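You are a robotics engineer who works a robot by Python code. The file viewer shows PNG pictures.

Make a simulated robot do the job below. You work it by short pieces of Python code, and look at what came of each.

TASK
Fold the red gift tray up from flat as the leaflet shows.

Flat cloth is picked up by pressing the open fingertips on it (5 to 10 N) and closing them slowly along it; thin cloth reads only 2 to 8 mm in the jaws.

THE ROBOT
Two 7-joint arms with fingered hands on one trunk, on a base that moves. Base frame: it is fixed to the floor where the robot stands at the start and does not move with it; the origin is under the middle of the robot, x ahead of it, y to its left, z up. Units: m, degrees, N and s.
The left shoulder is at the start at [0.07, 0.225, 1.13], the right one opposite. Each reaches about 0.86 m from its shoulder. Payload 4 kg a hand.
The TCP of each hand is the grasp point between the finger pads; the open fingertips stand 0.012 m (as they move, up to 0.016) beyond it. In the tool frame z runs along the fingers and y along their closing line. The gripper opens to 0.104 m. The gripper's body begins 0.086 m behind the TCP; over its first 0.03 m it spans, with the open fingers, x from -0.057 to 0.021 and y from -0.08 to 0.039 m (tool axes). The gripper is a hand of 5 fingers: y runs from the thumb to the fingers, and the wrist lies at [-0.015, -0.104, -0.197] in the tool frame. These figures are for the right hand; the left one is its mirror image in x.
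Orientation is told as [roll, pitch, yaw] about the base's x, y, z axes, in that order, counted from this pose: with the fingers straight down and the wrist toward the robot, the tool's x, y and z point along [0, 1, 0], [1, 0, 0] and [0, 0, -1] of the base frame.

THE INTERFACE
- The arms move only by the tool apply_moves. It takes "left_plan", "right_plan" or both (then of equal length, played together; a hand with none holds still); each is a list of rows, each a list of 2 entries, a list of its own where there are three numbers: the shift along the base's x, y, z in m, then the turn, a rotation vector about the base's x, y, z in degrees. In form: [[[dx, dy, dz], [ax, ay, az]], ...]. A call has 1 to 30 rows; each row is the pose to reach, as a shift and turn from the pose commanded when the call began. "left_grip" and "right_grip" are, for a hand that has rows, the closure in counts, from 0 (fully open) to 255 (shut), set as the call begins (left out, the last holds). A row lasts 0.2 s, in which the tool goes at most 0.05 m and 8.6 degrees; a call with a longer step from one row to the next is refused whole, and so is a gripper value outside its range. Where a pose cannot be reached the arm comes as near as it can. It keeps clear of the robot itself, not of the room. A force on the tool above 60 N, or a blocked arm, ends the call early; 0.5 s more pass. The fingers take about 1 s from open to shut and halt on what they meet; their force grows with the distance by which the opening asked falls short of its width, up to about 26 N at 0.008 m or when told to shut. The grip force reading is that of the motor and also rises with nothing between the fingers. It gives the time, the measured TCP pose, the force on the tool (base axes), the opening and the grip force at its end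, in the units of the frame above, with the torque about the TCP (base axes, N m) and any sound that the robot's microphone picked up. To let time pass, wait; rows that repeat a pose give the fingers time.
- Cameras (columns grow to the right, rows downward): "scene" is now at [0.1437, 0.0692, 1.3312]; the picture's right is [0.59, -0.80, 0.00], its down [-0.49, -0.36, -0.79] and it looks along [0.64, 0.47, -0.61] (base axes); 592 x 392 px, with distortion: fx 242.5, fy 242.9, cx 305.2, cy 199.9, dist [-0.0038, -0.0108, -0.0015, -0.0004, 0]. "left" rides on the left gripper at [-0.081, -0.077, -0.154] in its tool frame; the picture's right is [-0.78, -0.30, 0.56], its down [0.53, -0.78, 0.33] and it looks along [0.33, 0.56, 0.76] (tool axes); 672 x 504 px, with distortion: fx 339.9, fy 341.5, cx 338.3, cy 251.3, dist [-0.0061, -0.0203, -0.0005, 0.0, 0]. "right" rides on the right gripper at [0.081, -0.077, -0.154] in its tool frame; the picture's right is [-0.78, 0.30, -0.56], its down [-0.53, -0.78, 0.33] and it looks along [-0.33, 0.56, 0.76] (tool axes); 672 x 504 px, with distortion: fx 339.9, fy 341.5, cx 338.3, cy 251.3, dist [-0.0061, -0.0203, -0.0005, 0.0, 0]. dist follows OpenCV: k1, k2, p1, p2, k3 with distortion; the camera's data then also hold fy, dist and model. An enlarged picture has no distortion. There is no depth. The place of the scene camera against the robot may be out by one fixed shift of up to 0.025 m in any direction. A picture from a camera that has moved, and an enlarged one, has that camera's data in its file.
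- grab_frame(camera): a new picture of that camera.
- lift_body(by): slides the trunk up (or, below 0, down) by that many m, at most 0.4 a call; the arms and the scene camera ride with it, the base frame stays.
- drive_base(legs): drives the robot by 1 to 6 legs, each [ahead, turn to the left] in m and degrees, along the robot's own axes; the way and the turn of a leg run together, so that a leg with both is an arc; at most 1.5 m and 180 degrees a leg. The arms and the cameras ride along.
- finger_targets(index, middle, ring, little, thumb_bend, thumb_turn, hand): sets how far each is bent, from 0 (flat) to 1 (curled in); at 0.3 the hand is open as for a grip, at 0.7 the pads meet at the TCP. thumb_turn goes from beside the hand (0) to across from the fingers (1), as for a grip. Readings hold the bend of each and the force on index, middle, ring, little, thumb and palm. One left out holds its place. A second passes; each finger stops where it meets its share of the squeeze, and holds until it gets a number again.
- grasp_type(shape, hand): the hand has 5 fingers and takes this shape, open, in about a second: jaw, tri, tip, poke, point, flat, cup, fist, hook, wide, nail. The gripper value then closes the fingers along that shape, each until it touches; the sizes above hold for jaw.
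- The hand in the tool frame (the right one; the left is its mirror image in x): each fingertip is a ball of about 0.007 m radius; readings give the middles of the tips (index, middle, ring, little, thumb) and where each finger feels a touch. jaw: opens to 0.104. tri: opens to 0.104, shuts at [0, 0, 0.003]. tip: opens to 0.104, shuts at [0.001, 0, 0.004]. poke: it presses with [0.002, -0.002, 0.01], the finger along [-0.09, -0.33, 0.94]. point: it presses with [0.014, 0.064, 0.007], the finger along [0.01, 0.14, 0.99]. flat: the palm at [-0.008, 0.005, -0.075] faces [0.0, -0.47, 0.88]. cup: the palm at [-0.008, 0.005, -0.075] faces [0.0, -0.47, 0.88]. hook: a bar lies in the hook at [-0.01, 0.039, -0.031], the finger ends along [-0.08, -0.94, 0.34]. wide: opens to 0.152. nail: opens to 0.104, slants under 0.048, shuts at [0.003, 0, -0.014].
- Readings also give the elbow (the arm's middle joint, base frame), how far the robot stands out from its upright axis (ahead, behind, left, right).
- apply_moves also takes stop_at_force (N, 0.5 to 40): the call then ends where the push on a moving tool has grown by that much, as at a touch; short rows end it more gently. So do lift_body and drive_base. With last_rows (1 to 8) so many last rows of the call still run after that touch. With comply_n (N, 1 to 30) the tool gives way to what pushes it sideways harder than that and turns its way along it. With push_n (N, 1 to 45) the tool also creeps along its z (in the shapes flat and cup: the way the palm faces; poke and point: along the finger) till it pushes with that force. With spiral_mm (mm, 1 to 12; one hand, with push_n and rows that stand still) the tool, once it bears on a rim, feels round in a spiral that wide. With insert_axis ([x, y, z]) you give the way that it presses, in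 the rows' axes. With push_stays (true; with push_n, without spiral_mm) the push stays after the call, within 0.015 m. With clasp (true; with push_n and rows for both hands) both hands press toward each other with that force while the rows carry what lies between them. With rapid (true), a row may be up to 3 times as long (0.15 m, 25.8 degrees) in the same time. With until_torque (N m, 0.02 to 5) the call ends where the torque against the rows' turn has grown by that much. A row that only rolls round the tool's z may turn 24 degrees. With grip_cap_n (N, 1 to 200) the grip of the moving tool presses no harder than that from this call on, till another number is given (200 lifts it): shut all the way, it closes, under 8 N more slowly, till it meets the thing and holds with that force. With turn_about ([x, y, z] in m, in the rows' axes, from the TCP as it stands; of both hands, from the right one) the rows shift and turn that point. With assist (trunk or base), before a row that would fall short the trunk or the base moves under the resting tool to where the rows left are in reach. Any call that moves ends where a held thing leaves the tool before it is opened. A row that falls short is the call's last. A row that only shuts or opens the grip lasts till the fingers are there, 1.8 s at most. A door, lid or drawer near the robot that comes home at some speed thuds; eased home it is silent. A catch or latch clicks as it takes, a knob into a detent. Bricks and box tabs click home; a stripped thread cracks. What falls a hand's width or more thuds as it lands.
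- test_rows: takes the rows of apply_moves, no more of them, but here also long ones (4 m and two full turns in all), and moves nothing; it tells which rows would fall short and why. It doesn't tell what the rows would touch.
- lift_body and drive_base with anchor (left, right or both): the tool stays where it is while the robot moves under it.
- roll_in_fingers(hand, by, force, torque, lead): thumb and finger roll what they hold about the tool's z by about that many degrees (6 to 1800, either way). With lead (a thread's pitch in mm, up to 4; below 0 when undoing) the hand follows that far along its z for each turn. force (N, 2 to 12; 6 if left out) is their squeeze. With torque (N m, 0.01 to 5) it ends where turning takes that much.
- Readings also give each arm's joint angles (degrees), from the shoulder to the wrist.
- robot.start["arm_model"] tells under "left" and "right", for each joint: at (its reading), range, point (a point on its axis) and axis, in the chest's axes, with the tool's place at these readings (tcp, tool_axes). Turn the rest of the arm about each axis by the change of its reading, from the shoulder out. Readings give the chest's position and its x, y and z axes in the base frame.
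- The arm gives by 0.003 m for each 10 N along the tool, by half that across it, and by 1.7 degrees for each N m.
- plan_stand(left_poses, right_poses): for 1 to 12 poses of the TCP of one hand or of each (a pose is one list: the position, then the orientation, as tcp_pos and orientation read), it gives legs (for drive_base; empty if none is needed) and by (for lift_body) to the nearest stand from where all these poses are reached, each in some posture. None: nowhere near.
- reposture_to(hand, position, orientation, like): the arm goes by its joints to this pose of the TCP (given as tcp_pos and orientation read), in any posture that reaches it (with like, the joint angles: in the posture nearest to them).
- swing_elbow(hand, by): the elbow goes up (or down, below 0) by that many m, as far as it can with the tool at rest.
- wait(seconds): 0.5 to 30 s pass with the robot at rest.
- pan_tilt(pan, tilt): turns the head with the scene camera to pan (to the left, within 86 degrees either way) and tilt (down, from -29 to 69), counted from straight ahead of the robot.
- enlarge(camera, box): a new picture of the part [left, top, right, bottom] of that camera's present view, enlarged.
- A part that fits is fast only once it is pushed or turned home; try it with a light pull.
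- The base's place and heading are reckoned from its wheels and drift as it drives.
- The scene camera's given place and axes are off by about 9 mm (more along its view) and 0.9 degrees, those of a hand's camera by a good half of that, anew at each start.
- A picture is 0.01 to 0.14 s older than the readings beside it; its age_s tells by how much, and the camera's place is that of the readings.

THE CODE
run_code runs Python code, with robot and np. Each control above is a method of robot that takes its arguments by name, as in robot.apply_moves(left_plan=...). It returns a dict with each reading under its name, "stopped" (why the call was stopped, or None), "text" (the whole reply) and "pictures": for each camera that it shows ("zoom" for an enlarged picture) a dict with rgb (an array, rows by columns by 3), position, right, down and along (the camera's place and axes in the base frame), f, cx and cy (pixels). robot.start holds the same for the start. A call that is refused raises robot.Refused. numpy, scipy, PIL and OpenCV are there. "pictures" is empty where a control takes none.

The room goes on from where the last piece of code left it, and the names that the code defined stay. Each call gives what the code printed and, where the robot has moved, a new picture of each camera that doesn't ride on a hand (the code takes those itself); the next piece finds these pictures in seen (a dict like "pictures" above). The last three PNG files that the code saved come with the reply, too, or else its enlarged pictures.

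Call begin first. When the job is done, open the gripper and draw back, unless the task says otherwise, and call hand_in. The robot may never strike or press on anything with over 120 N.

Request:
begin()

```text
The code runs in /workdir/runs/start0.
clock: 0.0
left_tcp_pos: [0.3123, 0.4832, 1.1008]
left_orientation: [0.0, 0.0, 0.0]
left_wrist_force: [-0.5, -0.4, 0.4]
left_torque: [-0.01, 0.0, -0.01]
left_opening: 0.1036
left_gripper_force: 0.0
left_shape: jaw
left_bend: [0.3, 0.3, 0.3, 0.3, 0.3, 0.97]
left_finger forces: [0.0, 0.0, 0.0, 0.1, 0.1, 0.0]
left_fingertips: [[-0.0057, 0.0576, 0.0029], [0.0107, 0.0592, 0.0034], [0.0282, 0.0599, -0.0003], [0.0439, 0.057, -0.0188], [0.0001, -0.0592, 0.002]]
left_joint angles: [-12.6, 69.1, 71.0, 121.4, 88.2, -113.3, 12.5]
left_elbow: [0.0536, 0.5404, 1.0287]
right_tcp_pos: [0.5063, 0.0473, 1.1229]
right_orientation: [0.0, 0.1, 0.0]
right_wrist_force: [-0.9, 0.7, -0.5]
right_torque: [0.0, 0.0, -0.01]
right_opening: 0.1036
right_gripper_force: 0.1
right_shape: jaw
right_bend: [0.3, 0.3, 0.3, 0.3, 0.3, 0.97]
right_finger forces: [0.0, 0.1, 0.1, 0.0, 0.0, 0.1]
right_fingertips: [[0.0062, 0.0577, 0.0035], [-0.0111, 0.0587, 0.0036], [-0.0279, 0.0595, 0.0017], [-0.0435, 0.0566, -0.0188], [0.0004, -0.0594, 0.0012]]
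right_joint angles: [109.7, 10.7, -78.3, 95.1, -106.3, 99.6, -98.7]
right_elbow: [0.3767, -0.2677, 1.2443]
trunk travel left (down, up): [-0.625, 0.315]
robot x, y, heading: [0.0003, -0.0025, -0.0]
stands out: [0.582, 0.27, 0.602, 0.327]
chest position: [-0.0002, -0.0001, 1.1294]
chest axes: [[1.0, 0.0, -0.0001], [0.0, 1.0, -0.0002], [0.0001, 0.0002, 1.0]]
head pan, tilt: [36.4, 37.9]
at 0 s; pictures: scene
```

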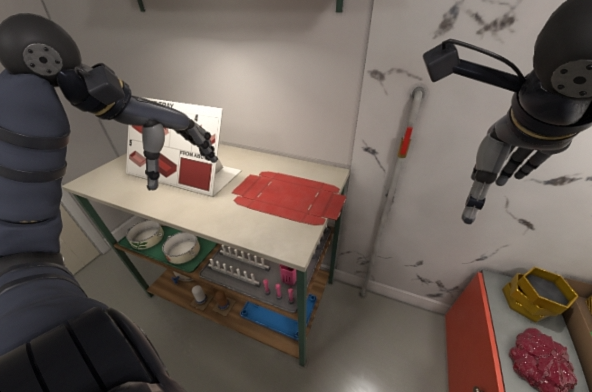

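```python
import json
from PIL import Image
print({k:(v if k!='pictures' else None) for k,v in robot.start.items() if k not in ('text',)})
r=robot.enlarge(camera='scene',box=[110,80,250,210])
r=robot.enlarge(camera='scene',box=[220,150,360,240])
p=robot.start['pictures']['scene']
print({k:v for k,v in p.items() if k!='rgb'})
```

```text
{'stopped': None, 'clock': 0.0, 'left_tcp_pos': [0.3123, 0.4832, 1.1008], 'left_orientation': [0.0, 0.0, 0.0], 'left_wrist_force': [-0.5, -0.4, 0.4], 'left_torque': [-0.01, 0.0, -0.01], 'left_opening': 0.1036, 'left_gripper_force': 0.0, 'left_shape': 'jaw', 'left_bend': [0.3, 0.3, 0.3, 0.3, 0.3, 0.97], 'left_finger forces': [0.0, 0.0, 0.0, 0.1, 0.1, 0.0], 'left_fingertips': [[-0.0057, 0.0576, 0.0029], [0.0107, 0.0592, 0.0034], [0.0282, 0.0599, -0.0003], [0.0439, 0.057, -0.0188], [0.0001, -0.0592, 0.002]], 'left_joint angles': [-12.6, 69.1, 71.0, 121.4, 88.2, -113.3, 12.5], 'left_elbow': [0.0536, 0.5404, 1.0287], 'right_tcp_pos': [0.5063, 0.0473, 1.1229], 'right_orientation': [0.0, 0.1, 0.0], 'right_wrist_force': [-0.9, 0.7, -0.5], 'right_torque': [0.0, 0.0, -0.01], 'right_opening': 0.1036, 'right_gripper_force': 0.1, 'right_shape': 'jaw', 'right_bend': [0.3, 0.3, 0.3, 0.3, 0.3, 0.97], 'right_finger forces': [0.0, 0.1, 0.1, 0.0, 0.0, 0.1], 'right_fingertips': [[0.0062, 0.0577, 0.0035], [-0.0111, 0.0587, 0.0036], [-0.0279, 0.0595, 0.0017], [-0.0435, 0.0566, -0.0188], [0.0004, -0.0594, 0.0012]], 'right_joint angles': [109.7, 10.7, -78.3, 95.1, -106.3, 99.6, -98.7], 'right_elbow': [0.3767, -0.2677, 1.2443], 'trunk travel left (down, up)': [-0.625, 0.315], 'robot x, y, heading': [0.0003, -0.0025, -0.0], 'stands out': [0.582, 0.27, 0.602, 0.327], 'chest position': [-0.0002, -0.0001, 1.1294], 'chest axes': [[1.0, 0.0, -0.0001], [0.0, 1.0, -0.0002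], [0.0001, 0.0002, 1.0]], 'head pan, tilt': [36.4, 37.9], 'pictures': None, 'arm_model': {'left': {'at': [-12.64, 69.08, 70.95, 121.41, 88.22, -113.35, 12.51], 'range': [[-66.0, 170.0], [-23.0, 147.0], [-147.0, 147.0], [2.0, 144.0], [-164.0, 164.0], [-115.0, 115.0], [-172.0, 172.0]], 'point': [[0.0698, 0.1548, 0.0001], [0.0698, 0.2248, 0.0001], [0.0621, 0.3172, -0.0343], [0.0543, 0.5398, -0.099], [0.1056, 0.5395, -0.0118], [0.2062, 0.4976, 0.1687], [0.2393, 0.4976, 0.1248]], 'axis': [[0.0, -1.0, -0.0002], [0.9758, 0.0, -0.2187], [0.0781, -0.9342, 0.3482], [0.8557, -0.1164, -0.5042], [-0.4772, 0.199, -0.856], [-0.1732, -0.9762, -0.1304], [-0.6019, 0.0001, 0.7986]], 'slides': [False, False, False, False, False, False, False], 'tcp': [0.3107, 0.4825, -0.0286], 'tool_axes': [[0.0002, 1.0, 0.0], [1.0, -0.0002, 0.0], [0.0, 0.0, -1.0]]}, 'right': {'at': [109.71, 10.68, -78.26, 95.11, -106.35, 99.57, -98.68], 'range': [[-66.0, 170.0], [-23.0, 147.0], [-147.0, 147.0], [2.0, 144.0], [-164.0, 164.0], [-115.0, 115.0], [-172.0, 172.0]], 'point': [[0.0698, -0.1552, 0.0], [0.0698, -0.2252, 0.0], [0.1614, -0.2436, 0.0329], [0.3771, -0.2672, 0.1145], [0.3977, -0.1725, 0.1436], [0.4018, 0.033, 0.1905], [0.4348, 0.033, 0.1466]], 'axis': [[0.0, -1.0, -0.0002], [0.3374, 0.0002, -0.9413], [0.925, -0.1854, 0.3316], [-0.3659, -0.2001, 0.9089], [0.0194, 0.9748, 0.2225], [-0.7899, 0.1514, -0.5943], [0.6012, -0.0002, -0.7991]], 'slides': [False, False, False, False, False, False, False], 'tcp': [0.5061, 0.048, -0.0068], 'tool_axes': [[0.0005, 1.0, 0.0002], [1.0, -0.0005, -0.0007], [-0.0007, 0.0002, -1.0]]}}}
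{'position': array([0.1437, 0.0692, 1.3312]), 'right': array([ 5.936e-01, -8.048e-01,  1.000e-04]), 'down': array([-0.4942, -0.3646, -0.7892]), 'along': array([ 0.6351,  0.4684, -0.6142]), 'f': 242.5, 'cx': 305.2, 'cy': 199.9, 'fy': 242.9, 'dist': array([-0.0038, -0.0108, -0.0015, -0.0004,  0.    ]), 'model': 'radial', 'age_s': 0.046}
at 0 s; pictures: 002_zoom.png, 003_zoom.png
```

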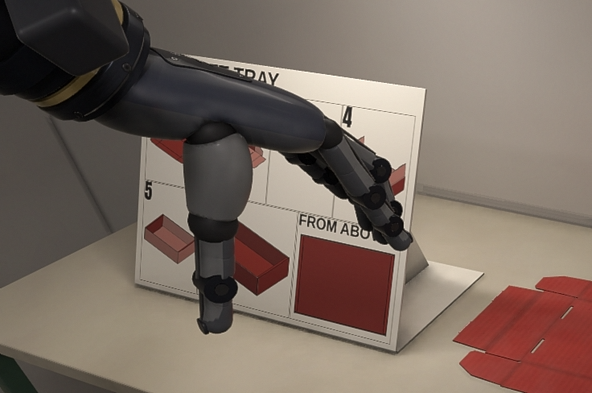

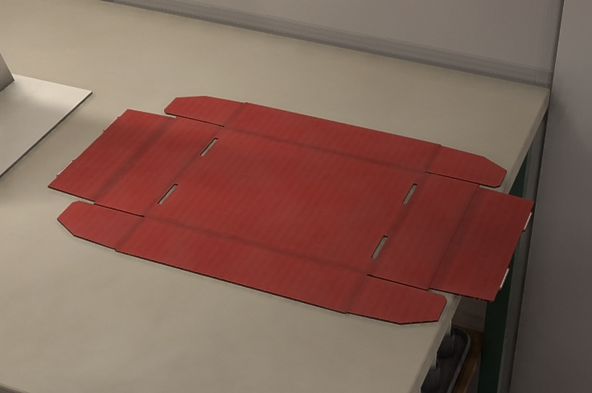

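```python
def save(p,name):
    Image.fromarray(np.asarray(p['rgb']).astype('uint8')).save(name)
def grab(c,name=None):
    r=robot.grab_frame(camera=c)
    p=r['pictures'][c]
    if name: save(p,name)
    return p
pl=grab('left','l.png'); pr=grab('right','r.png')
print({k:v for k,v in pl.items() if k!='rgb'})
```

```text
{'position': array([0.2334, 0.4027, 1.2552]), 'right': array([-0.2962, -0.7762, -0.5565]), 'down': array([-0.7767,  0.5349, -0.3326]), 'along': array([ 0.5558,  0.3338, -0.7614]), 'f': 339.9, 'cx': 338.3, 'cy': 251.3, 'fy': 341.5, 'dist': array([-0.0061, -0.0203, -0.0005,  0.    ,  0.    ]), 'model': 'radial', 'age_s': 0.034}
at 0 s; pictures: l.png, r.png
```

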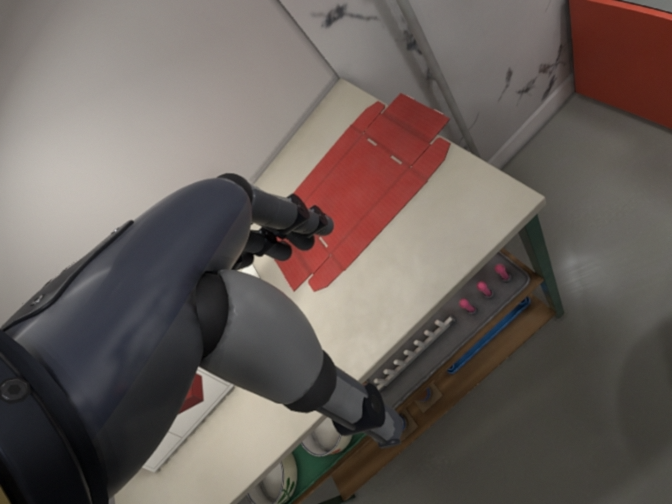

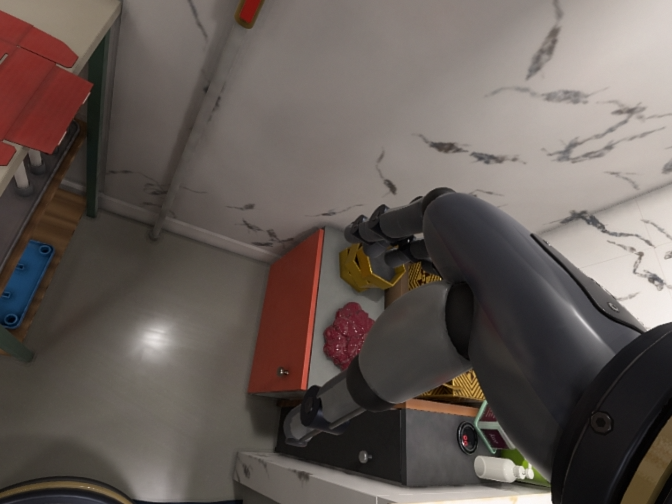

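```python
import cv2
def ray(p,u,v):
    d=p.get('dist',None)
    fy=p.get('fy',p['f'])
    K=np.array([[p['f'],0,p['cx']],[0,fy,p['cy']],[0,0,1.]])
    if d is not None:
        x,y=cv2.undistortPoints(np.array([[[u,v]]],float),K,np.array(d,float))[0,0]
    else:
        x,y=(u-p['cx'])/p['f'],(v-p['cy'])/fy
    w=x*np.array(p['right'])+y*np.array(p['down'])+np.array(p['along'])
    return np.array(p['position']),w/np.linalg.norm(w)
def onz(p,u,v,z):
    o,w=ray(p,u,v); return o+w*(z-o[2])/w[2]
def tri(*obs):
    A=np.zeros((3,3));b=np.zeros(3);R=[]
    for p,u,v in obs:
        o,w=ray(p,u,v);M=np.eye(3)-np.outer(w,w);A+=M;b+=M@o;R.append((o,M))
    x=np.linalg.solve(A,b)
    return x,[np.linalg.norm(M@(x-o)) for o,M in R]
def proj(p,X):
    X=np.atleast_2d(np.array(X,float))-np.array(p['position'])
    c=np.stack([X@np.array(p['right']),X@np.array(p['down']),X@np.array(p['along'])],1)
    fy=p.get('fy',p['f'])
    K=np.array([[p['f'],0,p['cx']],[0,fy,p['cy']],[0,0,1.]])
    d=p.get('dist',None)
    uv,_=cv2.projectPoints(c,np.zeros(3),np.zeros(3),K,np.array(d,float) if d is not None else np.zeros(5))
    return uv[:,0,:]
np.set_printoptions(precision=4,suppress=True)
ps=robot.start['pictures']['scene']
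print(tri((ps,305,270),(pl,545,199)))
print(tri((ps,350,169),(pl,341,78)))
print(tri((ps,346,197),(pl,402,93),(pr,93,83)))
print(tri((ps,337,219),(pl,449,118),(pr,50,152)))
```

```text
(array([0.4561, 0.303 , 0.7894]), [np.float64(0.003360553428397261), np.float64(0.003360553428397236)])
(array([0.9719, 0.4459, 0.7974]), [np.float64(0.005767302739963669), np.float64(0.005767302739963955)])
(array([0.7716, 0.3618, 0.8118]), [np.float64(0.007268794069850592), np.float64(0.003253693657786063), np.float64(0.004935873888294623)])
(array([0.649 , 0.3284, 0.8149]), [np.float64(0.00901857132461611), np.float64(0.004563015324660855), np.float64(0.0057077431541157275)])
at 0 s; pictures: none, as the robot has not moved
```

```python
for n,(u,v) in dict(nr=(305,270),fr=(350,169),nl=(62,187),leafL=(126,173),leafR=(213,197),b1=(235,199),b2=(250,176),b3=(346,197),b4=(337,219)).items():
    print(n,onz(ps,u,v,0.797))
ims=[]
for pan,tilt in [(80,45),(0,55),(-60,45)]:
    r=robot.pan_tilt(pan=pan,tilt=tilt)
    p=grab('scene'); ims.append(p['rgb'])
Image.fromarray(np.hstack(ims)).save('a.png')
print(r['text'])
```

```text
nr [0.4556 0.2998 0.797 ]
fr [0.9833 0.4498 0.797 ]
nl [0.1969 1.2869 0.797 ]
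leafL [0.3961 1.19   0.797 ]
leafR [0.5103 0.7568 0.797 ]
b1 [0.55   0.6832 0.797 ]
b2 [0.6898 0.7534 0.797 ]
b3 [0.7981 0.3671 0.797 ]
b4 [0.6762 0.3331 0.797 ]
clock: 5.1
left_tcp_pos: [0.3123, 0.4832, 1.1008]
left_orientation: [0.0, 0.0, 0.0]
left_wrist_force: [-0.3, 0.1, 1.0]
left_torque: [-0.03, 0.01, 0.01]
left_opening: 0.1036
left_gripper_force: 0.0
left_shape: jaw
left_bend: [0.3, 0.3, 0.3, 0.3, 0.3, 0.97]
left_finger forces: [0.1, 0.1, 0.0, 0.0, 0.0, 0.1]
left_fingertips: [[-0.0057, 0.0576, 0.0029], [0.0107, 0.0592, 0.0034], [0.0282, 0.0599, -0.0003], [0.0439, 0.057, -0.0188], [0.0001, -0.0592, 0.002]]
left_joint angles: [-12.6, 69.1, 71.0, 121.4, 88.2, -113.3, 12.5]
left_elbow: [0.0536, 0.5404, 1.0287]
right_tcp_pos: [0.5063, 0.0473, 1.1229]
right_orientation: [0.0, 0.1, 0.0]
right_wrist_force: [-0.4, 0.3, -0.3]
right_torque: [-0.02, 0.01, -0.02]
right_opening: 0.1036
right_gripper_force: 0.0
right_shape: jaw
right_bend: [0.3, 0.3, 0.3, 0.3, 0.3, 0.97]
right_finger forces: [0.1, 0.0, 0.0, 0.0, 0.0, 0.0]
right_fingertips: [[0.0062, 0.0577, 0.0035], [-0.0111, 0.0587, 0.0036], [-0.0279, 0.0595, 0.0017], [-0.0435, 0.0566, -0.0188], [0.0004, -0.0594, 0.0012]]
right_joint angles: [109.7, 10.7, -78.3, 95.1, -106.3, 99.6, -98.7]
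right_elbow: [0.3767, -0.2677, 1.2443]
trunk travel left (down, up): [-0.625, 0.315]
robot x, y, heading: [0.0003, -0.0025, -0.0]
stands out: [0.582, 0.27, 0.602, 0.327]
chest position: [-0.0003, -0.0001, 1.1294]
chest axes: [[1.0, 0.0, -0.0001], [0.0, 1.0, -0.0002], [0.0001, 0.0002, 1.0]]
head pan, tilt: [-59.9, 45.0]
at 5 s; pictures: scene, a.png
```

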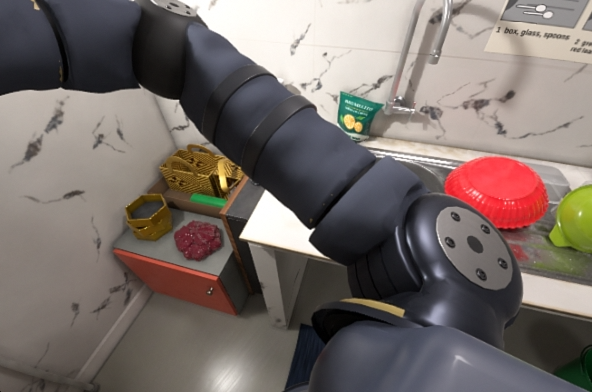

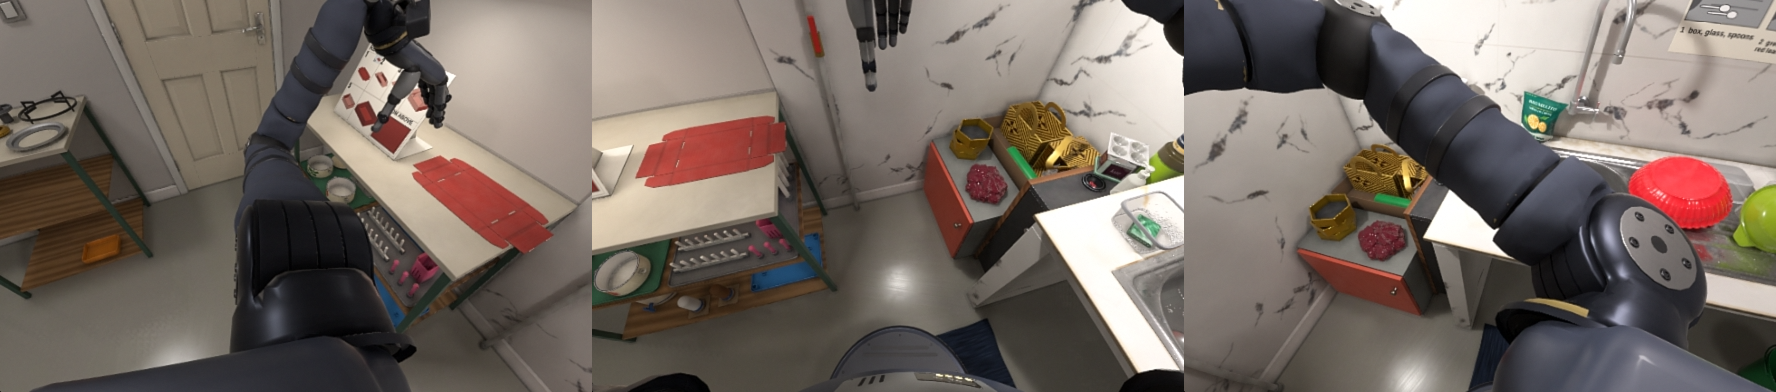

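```python
from scipy.spatial.transform import Rotation as Rot
def rows(d,rv=(0,0,0),step=0.04,astep=7.5,n=None):
    d=np.array(d,float);rv=np.array(rv,float)
    if n is None: n=max(1,int(np.ceil(np.linalg.norm(d)/step)),int(np.ceil(np.linalg.norm(rv)/astep)))
    return [[list(d*(i+1)/n),list(rv*(i+1)/n)] for i in range(n)]
def brief(r):
    for k in ['stopped','clock','left_tcp_pos','left_orientation','left_wrist_force','right_tcp_pos','right_orientation','right_wrist_force','robot x, y, heading']:
        print(k,r.get(k),end='; ')
    print()
L=rows([0.05,-0.18,0.10],n=6); Rr=rows([-0.12,-0.27,0.08],n=8)
L=rows([0.05,-0.18,0.10],n=8)
print(robot.test_rows(left_plan=L,right_plan=Rr)['text'])
```

```text
every row is in reach
left fingertips at the last pose, as now bent (base frame): [[0.419, 0.297, 1.198], [0.42, 0.314, 1.197], [0.421, 0.331, 1.201], [0.418, 0.346, 1.22], [0.302, 0.303, 1.199]]
right fingertips at the last pose, as now bent (base frame): [[0.444, -0.216, 1.2], [0.445, -0.233, 1.199], [0.445, -0.25, 1.203], [0.443, -0.265, 1.222], [0.327, -0.222, 1.201]]
at 5 s; pictures: scene
```

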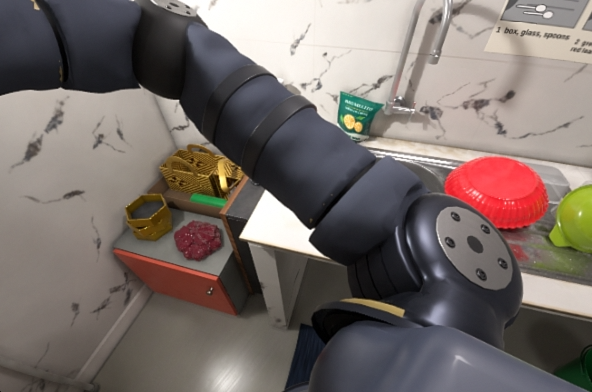

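```python
r=robot.apply_moves(left_plan=L,right_plan=Rr);brief(r)
print(r['left_joint angles'],r['right_joint angles'],r['left_elbow'],r['right_elbow'],r['stands out'])
r=robot.pan_tilt(pan=60,tilt=30)
```

```text
stopped None; clock 7.7; left_tcp_pos [0.3608, 0.3026, 1.2011]; left_orientation [0.0, 0.0, 0.0]; left_wrist_force [-1.5, 0.1, 0.1]; right_tcp_pos [0.3872, -0.2257, 1.2019]; right_orientation [0.0, 0.1, 0.0]; right_wrist_force [0.2, 0.6, -0.4]; robot x, y, heading [0.0003, -0.0025, -0.0]; 
[-14.1, 106.8, 66.5, 123.0, 106.7, -96.0, 48.4] [123.8, 59.0, -68.8, 122.3, -81.3, 106.5, -115.8] [0.1066, 0.5376, 1.2372] [0.2212, -0.4984, 1.2371] [0.464, 0.27, 0.608, 0.571]
at 10 s; pictures: scene
```

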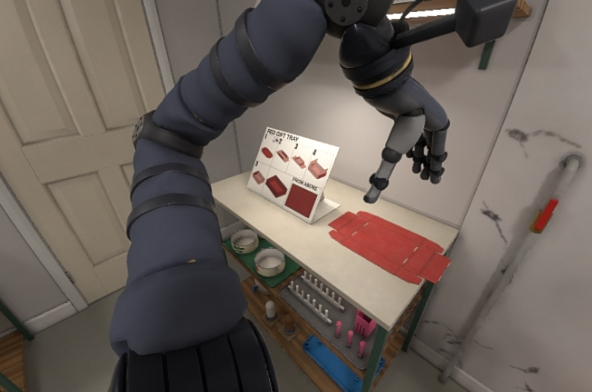

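```python
r=robot.enlarge(camera='scene',box=[235,120,345,228])
r=robot.enlarge(camera='scene',box=[252,124,342,184])
```

```text
at 10 s; pictures: 018_zoom.png, 019_zoom.png
```

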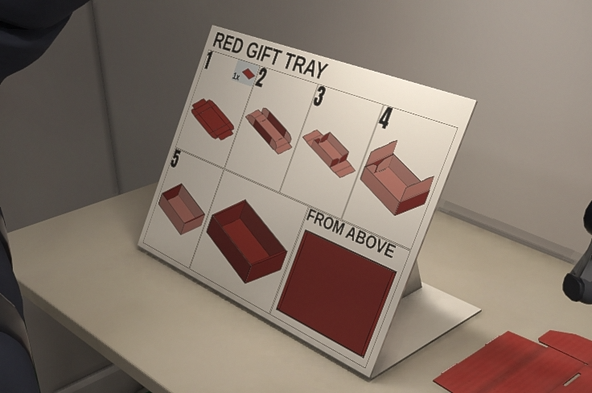

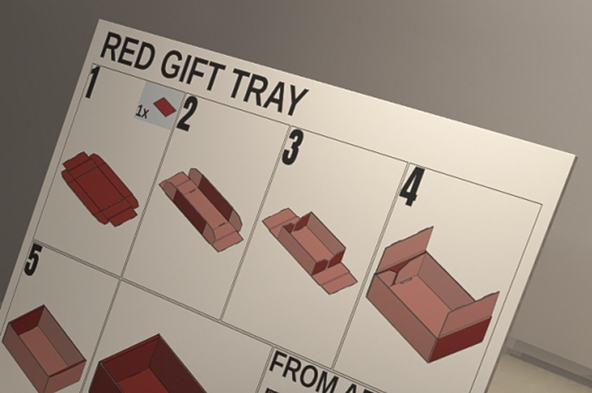

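```python
r=robot.drive_base(legs=[[0,81],[0.40,0]]);brief(r)
r=robot.pan_tilt(pan=-20,tilt=35)
p=grab('scene','a.png')
```

```text
stopped None; clock 16.2; left_tcp_pos [-0.2031, 0.791, 1.2025]; left_orientation [0.0, 0.0, 83.2]; left_wrist_force [0.4, -0.4, 0.6]; right_tcp_pos [0.3238, 0.7543, 1.2018]; right_orientation [-0.1, -0.1, 83.1]; right_wrist_force [-0.7, 0.6, -0.3]; robot x, y, heading [0.056, 0.3941, 83.2];
at 18 s; pictures: scene, a.png
```

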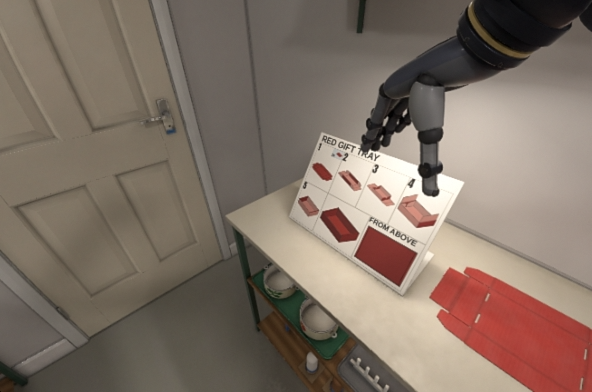

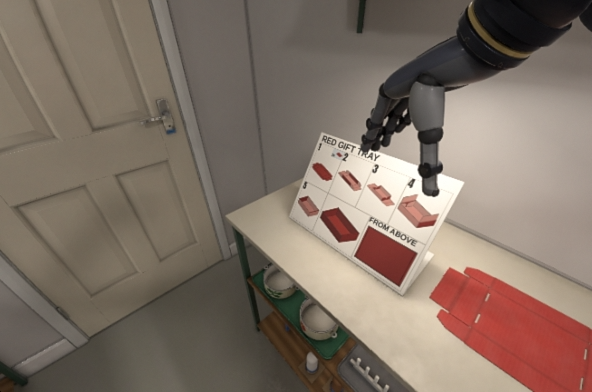

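```python
r=robot.enlarge(camera='scene',box=[300,140,400,212])
r=robot.enlarge(camera='scene',box=[360,170,460,240])
r=robot.enlarge(camera='scene',box=[285,180,425,295])
```

```text
at 18 s; pictures: 024_zoom.png, 025_zoom.png, 026_zoom.png
```

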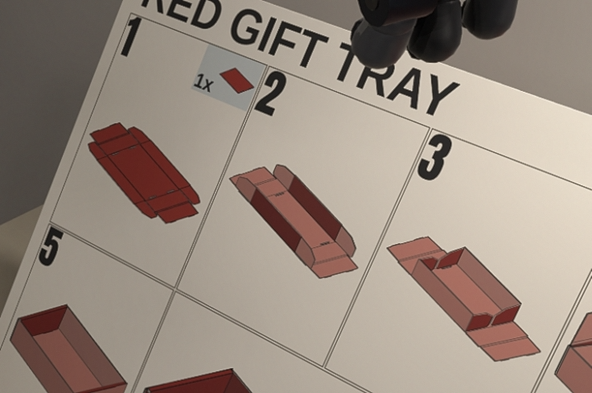

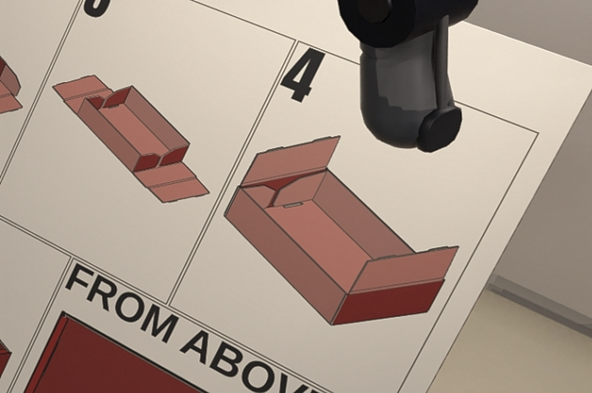

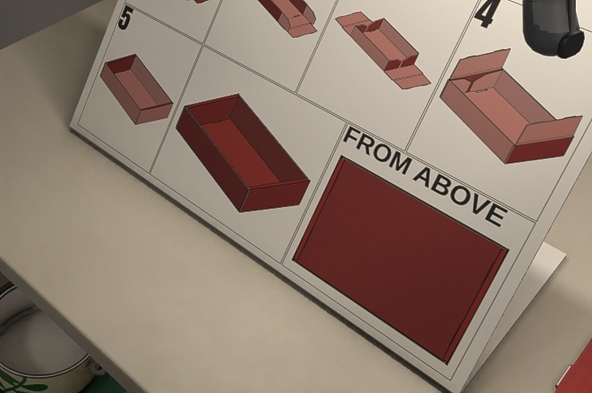

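```python
r=robot.drive_base(legs=[[0,-67]]);brief(r)
r=robot.pan_tilt(pan=0,tilt=50)
p=grab('scene'); print({k:v for k,v in p.items() if k!='rgb'})
```

```text
stopped None; clock 21.6; left_tcp_pos [0.3371, 0.7753, 1.2014]; left_orientation [-0.1, 0.0, 13.3]; left_wrist_force [0.9, 0.9, 0.0]; right_tcp_pos [0.4838, 0.2671, 1.2025]; right_orientation [0.1, 0.1, 13.2]; right_wrist_force [0.1, -0.6, -0.3]; robot x, y, heading [0.0544, 0.3964, 13.7]; 
{'position': array([0.202 , 0.4325, 1.3074]), 'right': array([ 0.2288, -0.9735,  0.    ]), 'down': array([-0.7443, -0.175 , -0.6445]), 'along': array([ 0.6274,  0.1475, -0.7646]), 'f': 242.5, 'cx': 305.2, 'cy': 199.9, 'fy': 242.9, 'dist': array([-0.0038, -0.0108, -0.0015, -0.0004,  0.    ]), 'model': 'radial', 'age_s': 0.044}
at 23 s; pictures: scene
```

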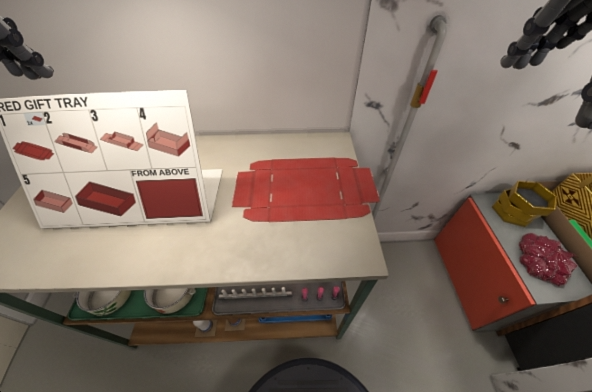

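```python
p0=p
z1=robot.enlarge(camera='scene',box=[222,135,388,245])['pictures']['zoom']
z2=robot.enlarge(camera='scene',box=[222,153,322,225])['pictures']['zoom']
z3=robot.enlarge(camera='scene',box=[292,150,392,222])['pictures']['zoom']
print({k:v for k,v in z1.items() if k!='rgb'}, z1['rgb'].shape)
```

```text
{'position': array([0.202 , 0.4325, 1.3074]), 'right': array([ 0.2288, -0.9735,  0.    ]), 'down': array([-0.7443, -0.175 , -0.6445]), 'along': array([ 0.6274,  0.1475, -0.7646]), 'f': 863.5, 'cx': 296.4, 'cy': 231.1, 'age_s': 0.044} (393, 592, 3)
at 23 s; pictures: 031_zoom.png, 032_zoom.png, 033_zoom.png
```

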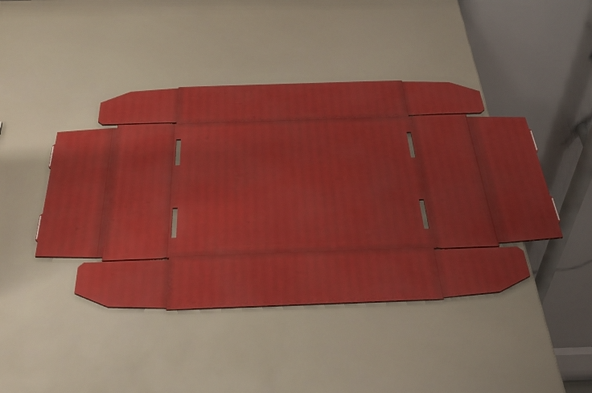

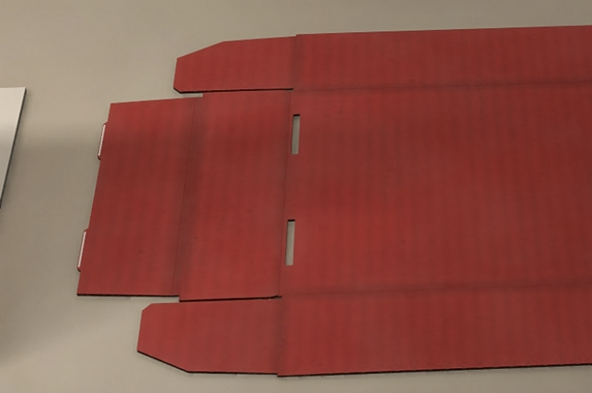

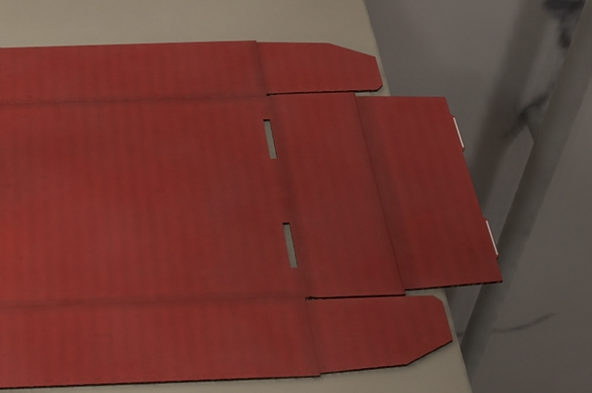

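```python
pts=dict(floorFL=(177,124),floorFR=(408,115),floorNL=(169,257),floorNR=(435,248),wallFL=(179,88),wallFR=(402,81),wallNL=(167,309),wallNR=(443,298),
 endFL=(117,128),endNL=(103,260),flapFL=(57,132),flapNL=(35,257),endFR=(466,115),endNR=(499,246),flapFR=(525,117),flapNR=(562,238),
 earFL=(100,122),earNL=(78,263),earFR=(484,112),earNR=(526,250),earNLtip=(74,293),earNLtop=(108,307),edgeF=(458,0),edgeN=(565,390))
P={k:onz(z1,*v,0.80) for k,v in pts.items()}
c=(P['floorFL']+P['floorFR']+P['floorNL']+P['floorNR'])/4
ey=(P['floorFL']+P['floorNL']-P['floorFR']-P['floorNR']);ey/=np.linalg.norm(ey);ex=np.cross(ey,[0,0,1])
print(c,np.degrees(np.arctan2(ex[1],ex[0])))
for k,v in P.items(): print(k,np.round([(v-c)@ex,(v-c)@ey],4))
for k,uv in dict(nr=(388,276),fr=(351,131),n2=(0,289),leafNR=(211,222),leafFR=(221,169)).items():
    v=onz(p0,*uv,0.797);print(k,v,np.round([(v-c)@ex,(v-c)@ey],4))
```

```text
[0.6696 0.5415 0.8   ] 16.10258640405934
floorFL [0.0729 0.0998]
floorFR [ 0.0743 -0.0997]
floorNL [-0.0729  0.1002]
floorNR [-0.0743 -0.1003]
wallFL [0.1199 0.0999]
wallFR [ 0.1195 -0.1003]
wallNL [-0.1204  0.0995]
wallNR [-0.1207 -0.099 ]
endFL [0.0705 0.1509]
endNL [-0.0733  0.1493]
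flapFL [0.068  0.2014]
flapNL [-0.0678  0.2005]
endFR [ 0.0717 -0.1499]
endNR [-0.0748 -0.149 ]
flapFR [ 0.0667 -0.2004]
flapNR [-0.0694 -0.1986]
earFL [0.0787 0.1661]
earNL [-0.0752  0.1676]
earFR [ 0.0748 -0.1662]
earNR [-0.0796 -0.1686]
earNLtip [-0.1028  0.1674]
earNLtop [-0.1165  0.1417]
edgeF [ 0.2392 -0.1717]
edgeN [-0.1994 -0.168 ]
nr [0.4509 0.3054 0.797 ] [-0.2756 -0.1662]
fr [0.9752 0.4441 0.797 ] [ 0.2666 -0.1784]
n2 [0.2209 1.1183 0.797 ] [-0.2711  0.6786]
leafNR [0.4936 0.7486 0.797 ] [-0.1116  0.2477]
leafFR [0.6823 0.8121 0.797 ] [0.0873 0.2564]
at 23 s; pictures: none, as the robot has not moved
```

```python
R0=np.array([[0,1,0],[1,0,0],[0,0,-1.]]).T
def Rof(o): return Rot.from_euler('xyz',o,degrees=True).as_matrix()@R0
def oof(R): return Rot.from_matrix(R@R0.T).as_euler('xyz',degrees=True)
S={}
def upd(r):
    for k,v in r.items():
        if k not in('pictures',): S[k]=v
    return r
upd(robot.wait(seconds=0.5))
# work frame W: origin on table under blank centre at the start, X away from robot, Y to the left
WY=16.1; W0=np.array([c[0],c[1],0.797]); RW=Rot.from_euler('z',WY,degrees=True).as_matrix()
def w2b(p): return W0+np.array(p,float)@RW.T
def b2w(p): return (np.array(p,float)-W0)@RW
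def pose(h): return np.array(S[h+'_tcp_pos']),Rof(S[h+'_orientation'])
def wpose(h):
    p,R=pose(h); return b2w(p),RW.T@R
def tips(h):
    p,R=wpose(h); return p+np.array(S[h+'_fingertips'])@R.T
def st(hs=('left','right')):
    print('stopped:',S.get('stopped'),'clock',S['clock'], 'sound',[ (k,S[k]) for k in S if 'sound' in k or 'heard' in k])
    for h in hs:
        p,R=wpose(h)
        print(h,'tcp',p,'ori',np.round(oof(R),1),'F',np.round(np.array(S[h+'_wrist_force'])@RW,1),'ff',S[h+'_finger forces'],'J',S[h+'_joint angles'])
        print('   tips idx',tips(h)[0],'mid',tips(h)[1],'th',tips(h)[4],'bend',S[h+'_bend'])
def plan(h,wps,step=0.04,astep=7.0,start=None):
    """wps: list of (tcp pos in W, R in W); returns dense list of poses"""
    p,R=start if start is not None else wpose(h)
    out=[]
    for q,Q in wps:
        q=np.array(q,float)
        rv=Rot.from_matrix(Q@R.T).as_rotvec()
        n=max(1,int(np.ceil(np.linalg.norm(q-p)/step-1e-6)),int(np.ceil(np.degrees(np.linalg.norm(rv))/astep-1e-6)))
        for i in range(1,n+1):
            out.append((p+(q-p)*i/n,Rot.from_rotvec(rv*i/n).as_matrix()@R))
        p,R=q,Q
    return out
def torows(h,poses):
    p,R=wpose(h)
    return [[[float(x) for x in RW@(q-p)],[float(x) for x in RW@Rot.from_matrix(Q@R.T).as_rotvec(degrees=True)]] for q,Q in poses]
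def run(left=None,right=None,test=False,**kw):
    n=max(len(left or []),len(right or []))
    if left: left=left+[left[-1]]*(n-len(left))
    if right: right=right+[right[-1]]*(n-len(right))
    for i in range(0,n,30):
        a={}
        if left: a['left_plan']=torows('left',left[i:i+30])
        if right: a['right_plan']=torows('right',right[i:i+30])
        if test:
            print(robot.test_rows(**a)['text']); return
        r=upd(robot.apply_moves(**a,**kw))
        extra=[l for l in r['text'].split('\n') if not (l.startswith('left_') or l.startswith('right_') or l.split(':')[0] in ('clock','trunk travel left (down, up)','robot x, y, heading','stands out','chest position','chest axes','head pan, tilt'))]
        if extra: print('   >>',extra)
        if r['stopped']: print('STOPPED',r['stopped']); break
    return r
st()
run(right=plan('right',[((-0.15,-0.12,0.25),Rof([0,0,60]))]),test=True)
```

```text
stopped: None clock 23.4 sound []
left tcp [-0.2549  0.3169  0.4045] ori [-0.1  0.  -2.8] F [-0.1  0.1  0.9] ff [0.0, 0.0, 0.0, 0.0, 0.1, 0.1] J [-13.9, 107.0, 66.4, 123.0, 106.7, -95.8, 48.5]
   tips idx [-0.1977  0.3084  0.4016] mid [-0.1953  0.3247  0.4011] th [-0.314   0.3199  0.4025] bend [0.3, 0.3, 0.3, 0.3, 0.3, 0.97]
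right tcp [-0.2544 -0.212   0.4055] ori [ 0.   0.  -2.8] F [-0.1 -0.1  0.5] ff [0.1, 0.1, 0.0, 0.1, 0.1, 0.0] J [123.7, 59.1, -68.6, 122.3, -81.3, 106.5, -115.8]
   tips idx [-0.1964 -0.2086  0.402 ] mid [-0.1963 -0.226   0.4019] th [-0.3137 -0.2087  0.4043] bend [0.3, 0.3, 0.3, 0.3, 0.3, 0.97]
right hand would fall short: row 9 (row 9: joint 7 at its end (1 is at the shoulder); short by 0.023 m and 7.0 degrees; another posture of the arm reaches the last pose; with assist the robot looks for a place from which the rows are in reach)
right fingertips at the last pose, as now bent (base frame): [[0.566, 0.444, 1.043], [0.583, 0.44, 1.042], [0.599, 0.436, 1.046], [0.613, 0.431, 1.065], [0.544, 0.329, 1.044]]
at 23 s; pictures: scene
```

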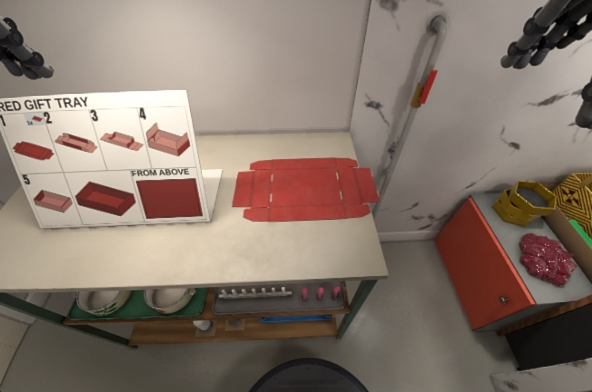

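```python
from scipy.optimize import least_squares
AM=robot.start['arm_model']
def fk(h,q,allp=False):
    m=AM[h];Rr=np.eye(3);t=np.zeros(3);P=[]
    for i in range(7):
        a=np.array(m['axis'][i]);a=a/np.linalg.norm(a);pt=np.array(m['point'][i])
        P.append(Rr@pt+t)
        Ri=Rot.from_rotvec(a*np.radians(q[i]-m['at'][i])).as_matrix()
        t=Rr@(pt-Ri@pt)+t;Rr=Rr@Ri
    C=np.array(S['chest axes']).T;cp=np.array(S['chest position'])
    p=b2w(cp+C@(Rr@np.array(m['tcp'])+t));R=RW.T@C@Rr@np.array(m['tool_axes']).T
    if allp: return p,R,b2w(cp+np.array(P)@C.T)
    return p,R
for h in('left','right'):
    p,R,P=fk(h,S[h+'_joint angles'],True);print(p,oof(R),wpose(h)[0]);print(P)
def ik(h,p,R,q0,w=0.002):
    lo,hi=np.array(AM[h]['range']).T
    def f(q):
        a,A=fk(h,q)
        return np.r_[(a-p)*10,Rot.from_matrix(A@R.T).as_rotvec()*2,w*((q-(lo+hi)/2)/(hi-lo)*2)**3*10]
    s=least_squares(f,np.clip(q0,lo+1,hi-1),bounds=(lo,hi),max_nfev=60)
    a,A,P=fk(h,s.x,True)
    return np.round(s.x,0),round(float(np.linalg.norm(a-p)),4),round(float(np.degrees(np.linalg.norm(Rot.from_matrix(A@R.T).as_rotvec()))),1),P[3]
for o in ([0,0,0],[0,0,45],[0,0,90],[0,-30,45],[0,0,-30]):
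    print(o)
    print(' R',ik('right',np.array([0,-0.08,0.03]),Rof(o),[60,30,-30,80,-80,60,-100]))
    print(' R2',ik('right',np.array([0,-0.08,0.03]),Rof(o),[60,30,-30,80,90,-60,60]))
    om=[-o[0],o[1],-o[2]]
    print(' L',ik('left',np.array([0,0.08,0.03]),Rof(om),[10,50,50,90,100,-60,40]))
```

```text
[-0.2549  0.3167  0.4054] [ 0.0092 -0.0928 -2.8344] [-0.2549  0.3169  0.4045]
[[-0.5532  0.184   0.3325]
 [-0.5498  0.254   0.3325]
 [-0.5383  0.3481  0.3606]
 [-0.4997  0.5621  0.4413]
 [-0.449   0.4987  0.5017]
 [-0.3588  0.3369  0.6025]
 [-0.3257  0.3353  0.5587]]
[-0.2547 -0.2113  0.4055] [ 0.0828 -0.0292 -2.7924] [-0.2544 -0.212   0.4055]
[[-0.5682 -0.1256  0.3324]
 [-0.5716 -0.1955  0.3324]
 [-0.5335 -0.2825  0.3606]
 [-0.4348 -0.4761  0.4413]
 [-0.4029 -0.4015  0.5017]
 [-0.3599 -0.2215  0.6027]
 [-0.3268 -0.223   0.5588]]
[0, 0, 0]
 R (array([  86.,   27., -103.,   88., -130.,   60., -106.]), 0.0, 0.0, array([-0.2758, -0.3412,  0.308 ]))
 R2 (array([ 69.,  27., -78.,  88.,  40., -71.,  61.]), 0.0, 0.0, array([-0.2937, -0.3413,  0.2282]))
 L (array([ 69.,  26., -79.,  89.,  37., -76.,  68.]), 0.0, 0.0, array([-0.2571,  0.3657,  0.227 ]))
[0, 0, 45]
 R (array([  93.,   30., -114.,   81.,  -90.,   31., -172.]), 0.0031, 2.2, array([-0.2831, -0.3568,  0.3407]))
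 R2 (array([ 64.,  29., -67.,  79.,  69., -58.,  -5.]), 0.0, 0.0, array([-0.3086, -0.3542,  0.21  ]))
 L (array([ 64.,  30., -68.,  83.,  63., -58.,   6.]), 0.0, 0.0, array([-0.2751,  0.3911,  0.2099]))
[0, 0, 90]
 R (array([  99.,   14., -147.,   54., -164.,  -52., -109.]), 0.0059, 11.0, array([-0.2539, -0.2804,  0.3664]))
 R2 (array([ 70.,  19., -65.,  50.,  98., -76., -69.]), 0.0, 0.0, array([-0.2742, -0.2979,  0.2305]))
 L (array([ 68.,  22., -65.,  58.,  96., -72., -60.]), 0.0, 0.0, array([-0.2514,  0.3442,  0.2227]))
[0, -30, 45]
 R (array([  76.,   43., -102.,   89., -136.,    2., -144.]), 0.0, 0.0, array([-0.3361, -0.4178,  0.2657]))
 R2 (array([ 38.,  33., -42.,  89.,  70., -34., -25.]), 0.0, 0.0, array([-0.3946, -0.3715,  0.1155]))
 L (array([ 35.,  33., -42.,  94.,  54., -33.,  -8.]), 0.0, 0.0, array([-0.3667,  0.4128,  0.1077]))
[0, 0, -30]
 R (array([  91.,   17., -110.,   82., -125.,   76.,  -77.]), 0.0, 0.0, array([-0.2545, -0.2891,  0.3289]))
 R2 (array([ 79.,  19., -93.,  82.,  44., -84.,  96.]), 0.0, 0.0, array([-0.2635, -0.2997,  0.2728]))
 L (array([ 66.,  16., -73.,  82.,  28., -97.,  90.]), 0.0001, 0.0, array([-0.2502,  0.3108,  0.2049]))
at 23 s; pictures: none, as the robot has not moved
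```

```python
x,e=tri((p0,187,90),(ps,222,108));print(b2w(x),e)
def repost(h,p,R,like):
    r=upd(robot.reposture_to(hand=h,position=[float(v) for v in w2b(p)],orientation=[float(v) for v in oof(RW@R)],like=[float(v) for v in like]))
    print(r['stopped']);return r
q=ik('right',np.array([-0.12,-0.14,0.30]),Rof([0,-20,60]),[64,29,-67,79,69,-58,-5]);print(q)
repost('right',(-0.12,-0.14,0.30),Rof([0,-20,60]),q[0]);st()
upd(robot.pan_tilt(pan=-10,tilt=35))
```

```text
[0.0558 0.2537 0.2673] [np.float64(0.0060714665506418275), np.float64(0.006071466550642208)]
(array([ 74.,  55., -47., 108., 103., -65., -13.]), 0.0, 0.0, array([-0.3892, -0.4681,  0.2904]))
None
stopped: None clock 28.9 sound []
left tcp [-0.2548  0.317   0.4044] ori [-0.1  0.  -2.8] F [0.7 0.5 0.8] ff [0.1, 0.0, 0.0, 0.0, 0.0, 0.0] J [-13.8, 106.9, 66.2, 123.0, 106.7, -95.8, 48.5]
   tips idx [-0.1975  0.3085  0.4015] mid [-0.1951  0.3248  0.401 ] th [-0.3139  0.32    0.4024] bend [0.3, 0.3, 0.3, 0.3, 0.3, 0.97]
right tcp [-0.1199 -0.1398  0.3011] ori [ -0.1 -19.9  60.1] F [ 0.2  0.7 -0.3] ff [0.1, 0.0, 0.0, 0.0, 0.0, 0.0] J [83.5, 59.0, -59.9, 107.4, 108.3, -59.1, -15.3]
   tips idx [-0.0976 -0.0886  0.3174] mid [-0.0821 -0.0964  0.3177] th [-0.1478 -0.1876  0.2798] bend [0.3, 0.3, 0.3, 0.3, 0.3, 0.97]
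at 30 s; pictures: scene
```

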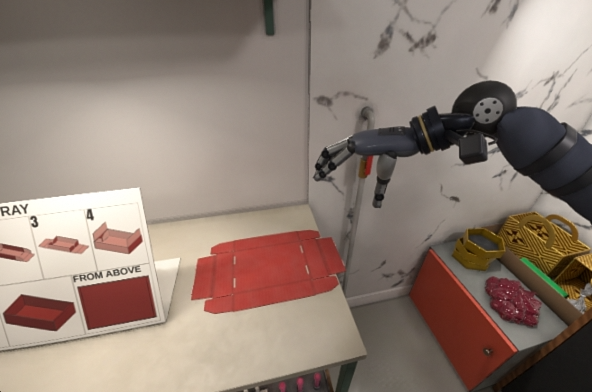

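```python
run(right=plan('right',[((-0.12,-0.10,0.27),Rof([0,0,90]))]));st(['right'])
def zoomat(pw,half=0.1,cam='scene',name=None):
    p=grab(cam)
    uv=proj(p,w2b(pw))[0];d=(w2b(pw)-p['position'])@p['along'];hw=half*p['f']/d
    H,Wd=p['rgb'].shape[:2];hh=hw*H/Wd
    u=np.clip(uv[0],hw,Wd-hw);v=np.clip(uv[1],hh,H-hh)
    z=robot.enlarge(camera=cam,box=[int(u-hw),int(v-hh),int(u+hw),int(v+hh)])['pictures']['zoom']
    if name: save(z,name)
    return z
ims=[]
def showtips(h): print(S[h+'_bend'],S[h+'_opening'],S[h+'_fingertips'])
upd(robot.grasp_type(shape='nail',hand='right'));showtips('right');ims.append(zoomat((-0.12,-0.13,0.33),0.16)['rgb'])
run(right=[wpose('right')]*5,right_grip=160);showtips('right');ims.append(zoomat((-0.12,-0.13,0.33),0.16)['rgb'])
upd(robot.grasp_type(shape='point',hand='right'));showtips('right');ims.append(zoomat((-0.12,-0.13,0.33),0.16)['rgb'])
upd(robot.grasp_type(shape='flat',hand='right'));showtips('right');ims.append(zoomat((-0.12,-0.13,0.33),0.16)['rgb'])
def mosaic(ims,name,cols=2):
    H=max(i.shape[0] for i in ims);Wd=max(i.shape[1] for i in ims)
    n=(len(ims)+cols-1)//cols;M=np.zeros((H*n,Wd*cols,3),'uint8')
    for k,i in enumerate(ims): M[(k//cols)*H:(k//cols)*H+i.shape[0],(k%cols)*Wd:(k%cols)*Wd+i.shape[1]]=i
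    Image.fromarray(M).save(name)
mosaic(ims,'a.png')
```

```text
>> ["right joints allow a turn about the tool's z of: [230.0, -110.0]"]
stopped: None clock 31.7 sound []
right tcp [-0.1199 -0.0994  0.2683] ori [ 0.  -0.2 89.8] F [ 0.2 -0.4 -0.4] ff [0.1, 0.0, 0.0, 0.0, 0.0, 0.0] J [89.2, 38.3, -64.9, 89.0, 113.0, -85.7, -38.0]
   tips idx [-0.1259 -0.0416  0.265 ] mid [-0.1086 -0.0407  0.2649] th [-0.1205 -0.1588  0.2669] bend [0.3, 0.3, 0.3, 0.3, 0.3, 0.97]
[0.31, 0.9, 0.93, 0.92, 0.33, 0.97] 0.0977 [[-0.0003, 0.0575, 0.0015], [-0.0085, -0.0038, -0.0429], [-0.0258, -0.0069, -0.0525], [-0.0366, -0.0085, -0.0546], [0.0004, -0.0594, 0.0012]]
   >> ["right joints allow a turn about the tool's z of: [230.0, -110.0]"]
[0.65, 0.93, 0.95, 0.96, 0.44, 1.0] 0.0405 [[0.0016, 0.027, -0.014], [-0.0091, -0.003, -0.0467], [-0.0257, -0.0068, -0.0547], [-0.0371, -0.0074, -0.0621], [0.001, -0.0271, -0.0146]]
[0.27, 0.98, 0.96, 0.95, 0.98, 0.62] 0.0 [[0.0137, 0.0644, -0.001], [-0.0095, -0.007, -0.0553], [-0.0242, -0.011, -0.0565], [-0.0376, -0.011, -0.0606], [0.0178, 0.0329, -0.0257]]
[0.02, 0.06, 0.07, 0.13, 0.34, 0.28] 0.0961 [[0.0129, 0.0951, -0.0231], [-0.0106, 0.0998, -0.0122], [-0.0333, 0.09, -0.0166], [-0.0563, 0.0676, -0.0295], [0.041, 0.0556, -0.0479]]
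at 38 s; pictures: scene, a.png
```

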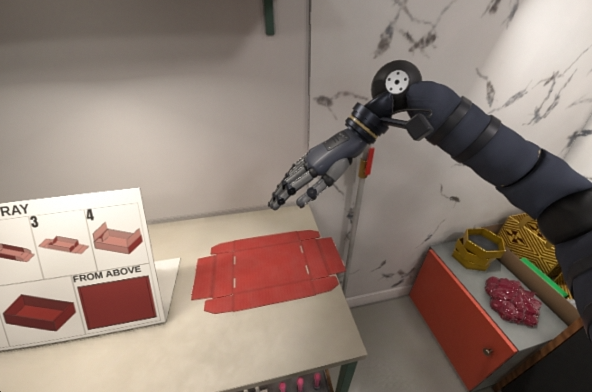

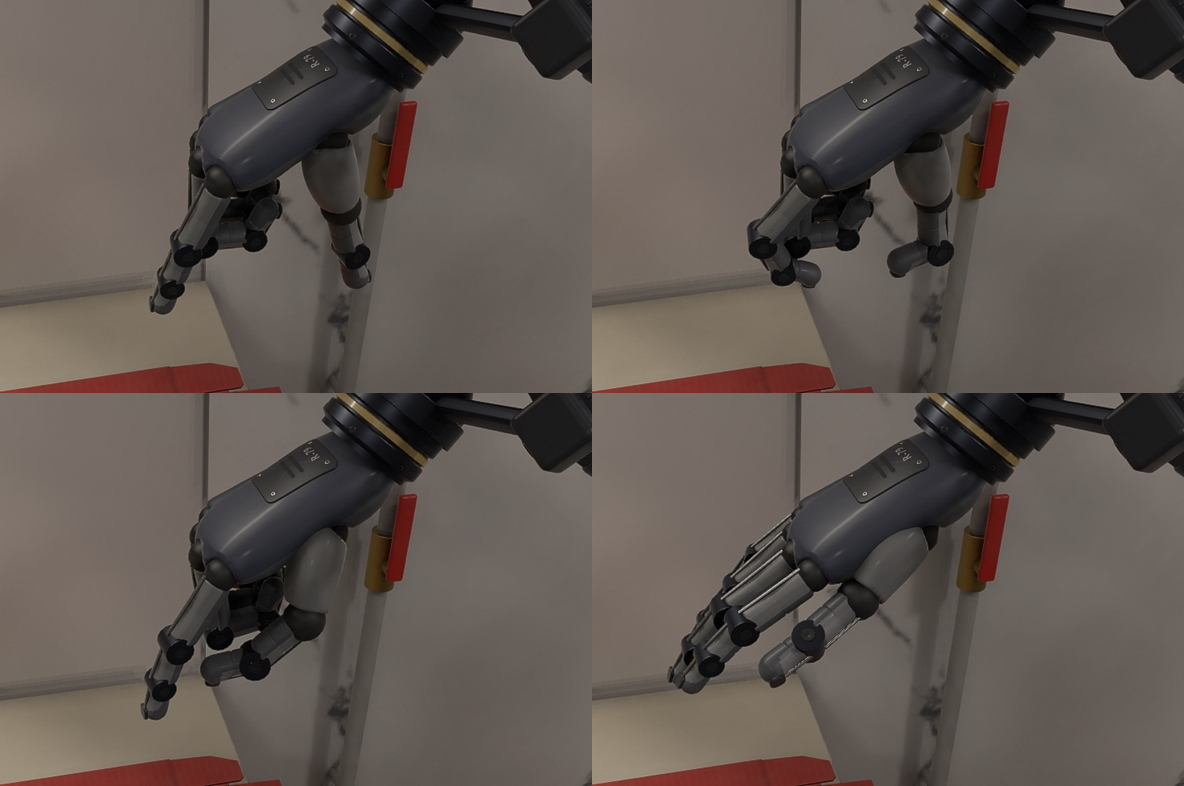

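```python
upd(robot.grasp_type(shape='nail',hand='right'))
run(right=plan('right',[((-0.2,-0.02,0.33),Rof([0,0,90]))]))
run(right=[wpose('right')]*5,right_grip=150);showtips('right')
ims=[]
z=zoomat(wpose('right')[0]+[0,0,0.02],0.055);ims.append(z['rgb'])
print(proj(z,w2b(tips('right'))))
pr=grab('right');ims.append(pr['rgb'])
z=zoomat(wpose('right')[0]+[0,0,0.02],0.05,'right');ims.append(z['rgb'])
print(proj(z,w2b(tips('right'))))
mosaic(ims,'a.png')
```

```text
>> ["right joints allow a turn about the tool's z of: [220.0, -130.0]"]
   >> ["right joints allow a turn about the tool's z of: [220.0, -130.0]"]
[0.63, 0.93, 0.95, 0.96, 0.42, 1.0] 0.0421 [[0.0008, 0.0277, -0.0135], [-0.0081, -0.0038, -0.047], [-0.0256, -0.0069, -0.0554], [-0.036, -0.0085, -0.0615], [0.0011, -0.0291, -0.0149]]
[[152.7595 248.7563]
 [305.4577  50.2909]
 [306.9996 -36.9789]
 [306.2792 -91.5717]
 [453.5941 205.5752]]
[[352.936  115.142 ]
 [500.282  265.2063]
 [637.0998 337.5762]
 [727.9967 378.8252]
 [253.859  438.9972]]
at 42 s; pictures: scene, a.png
```

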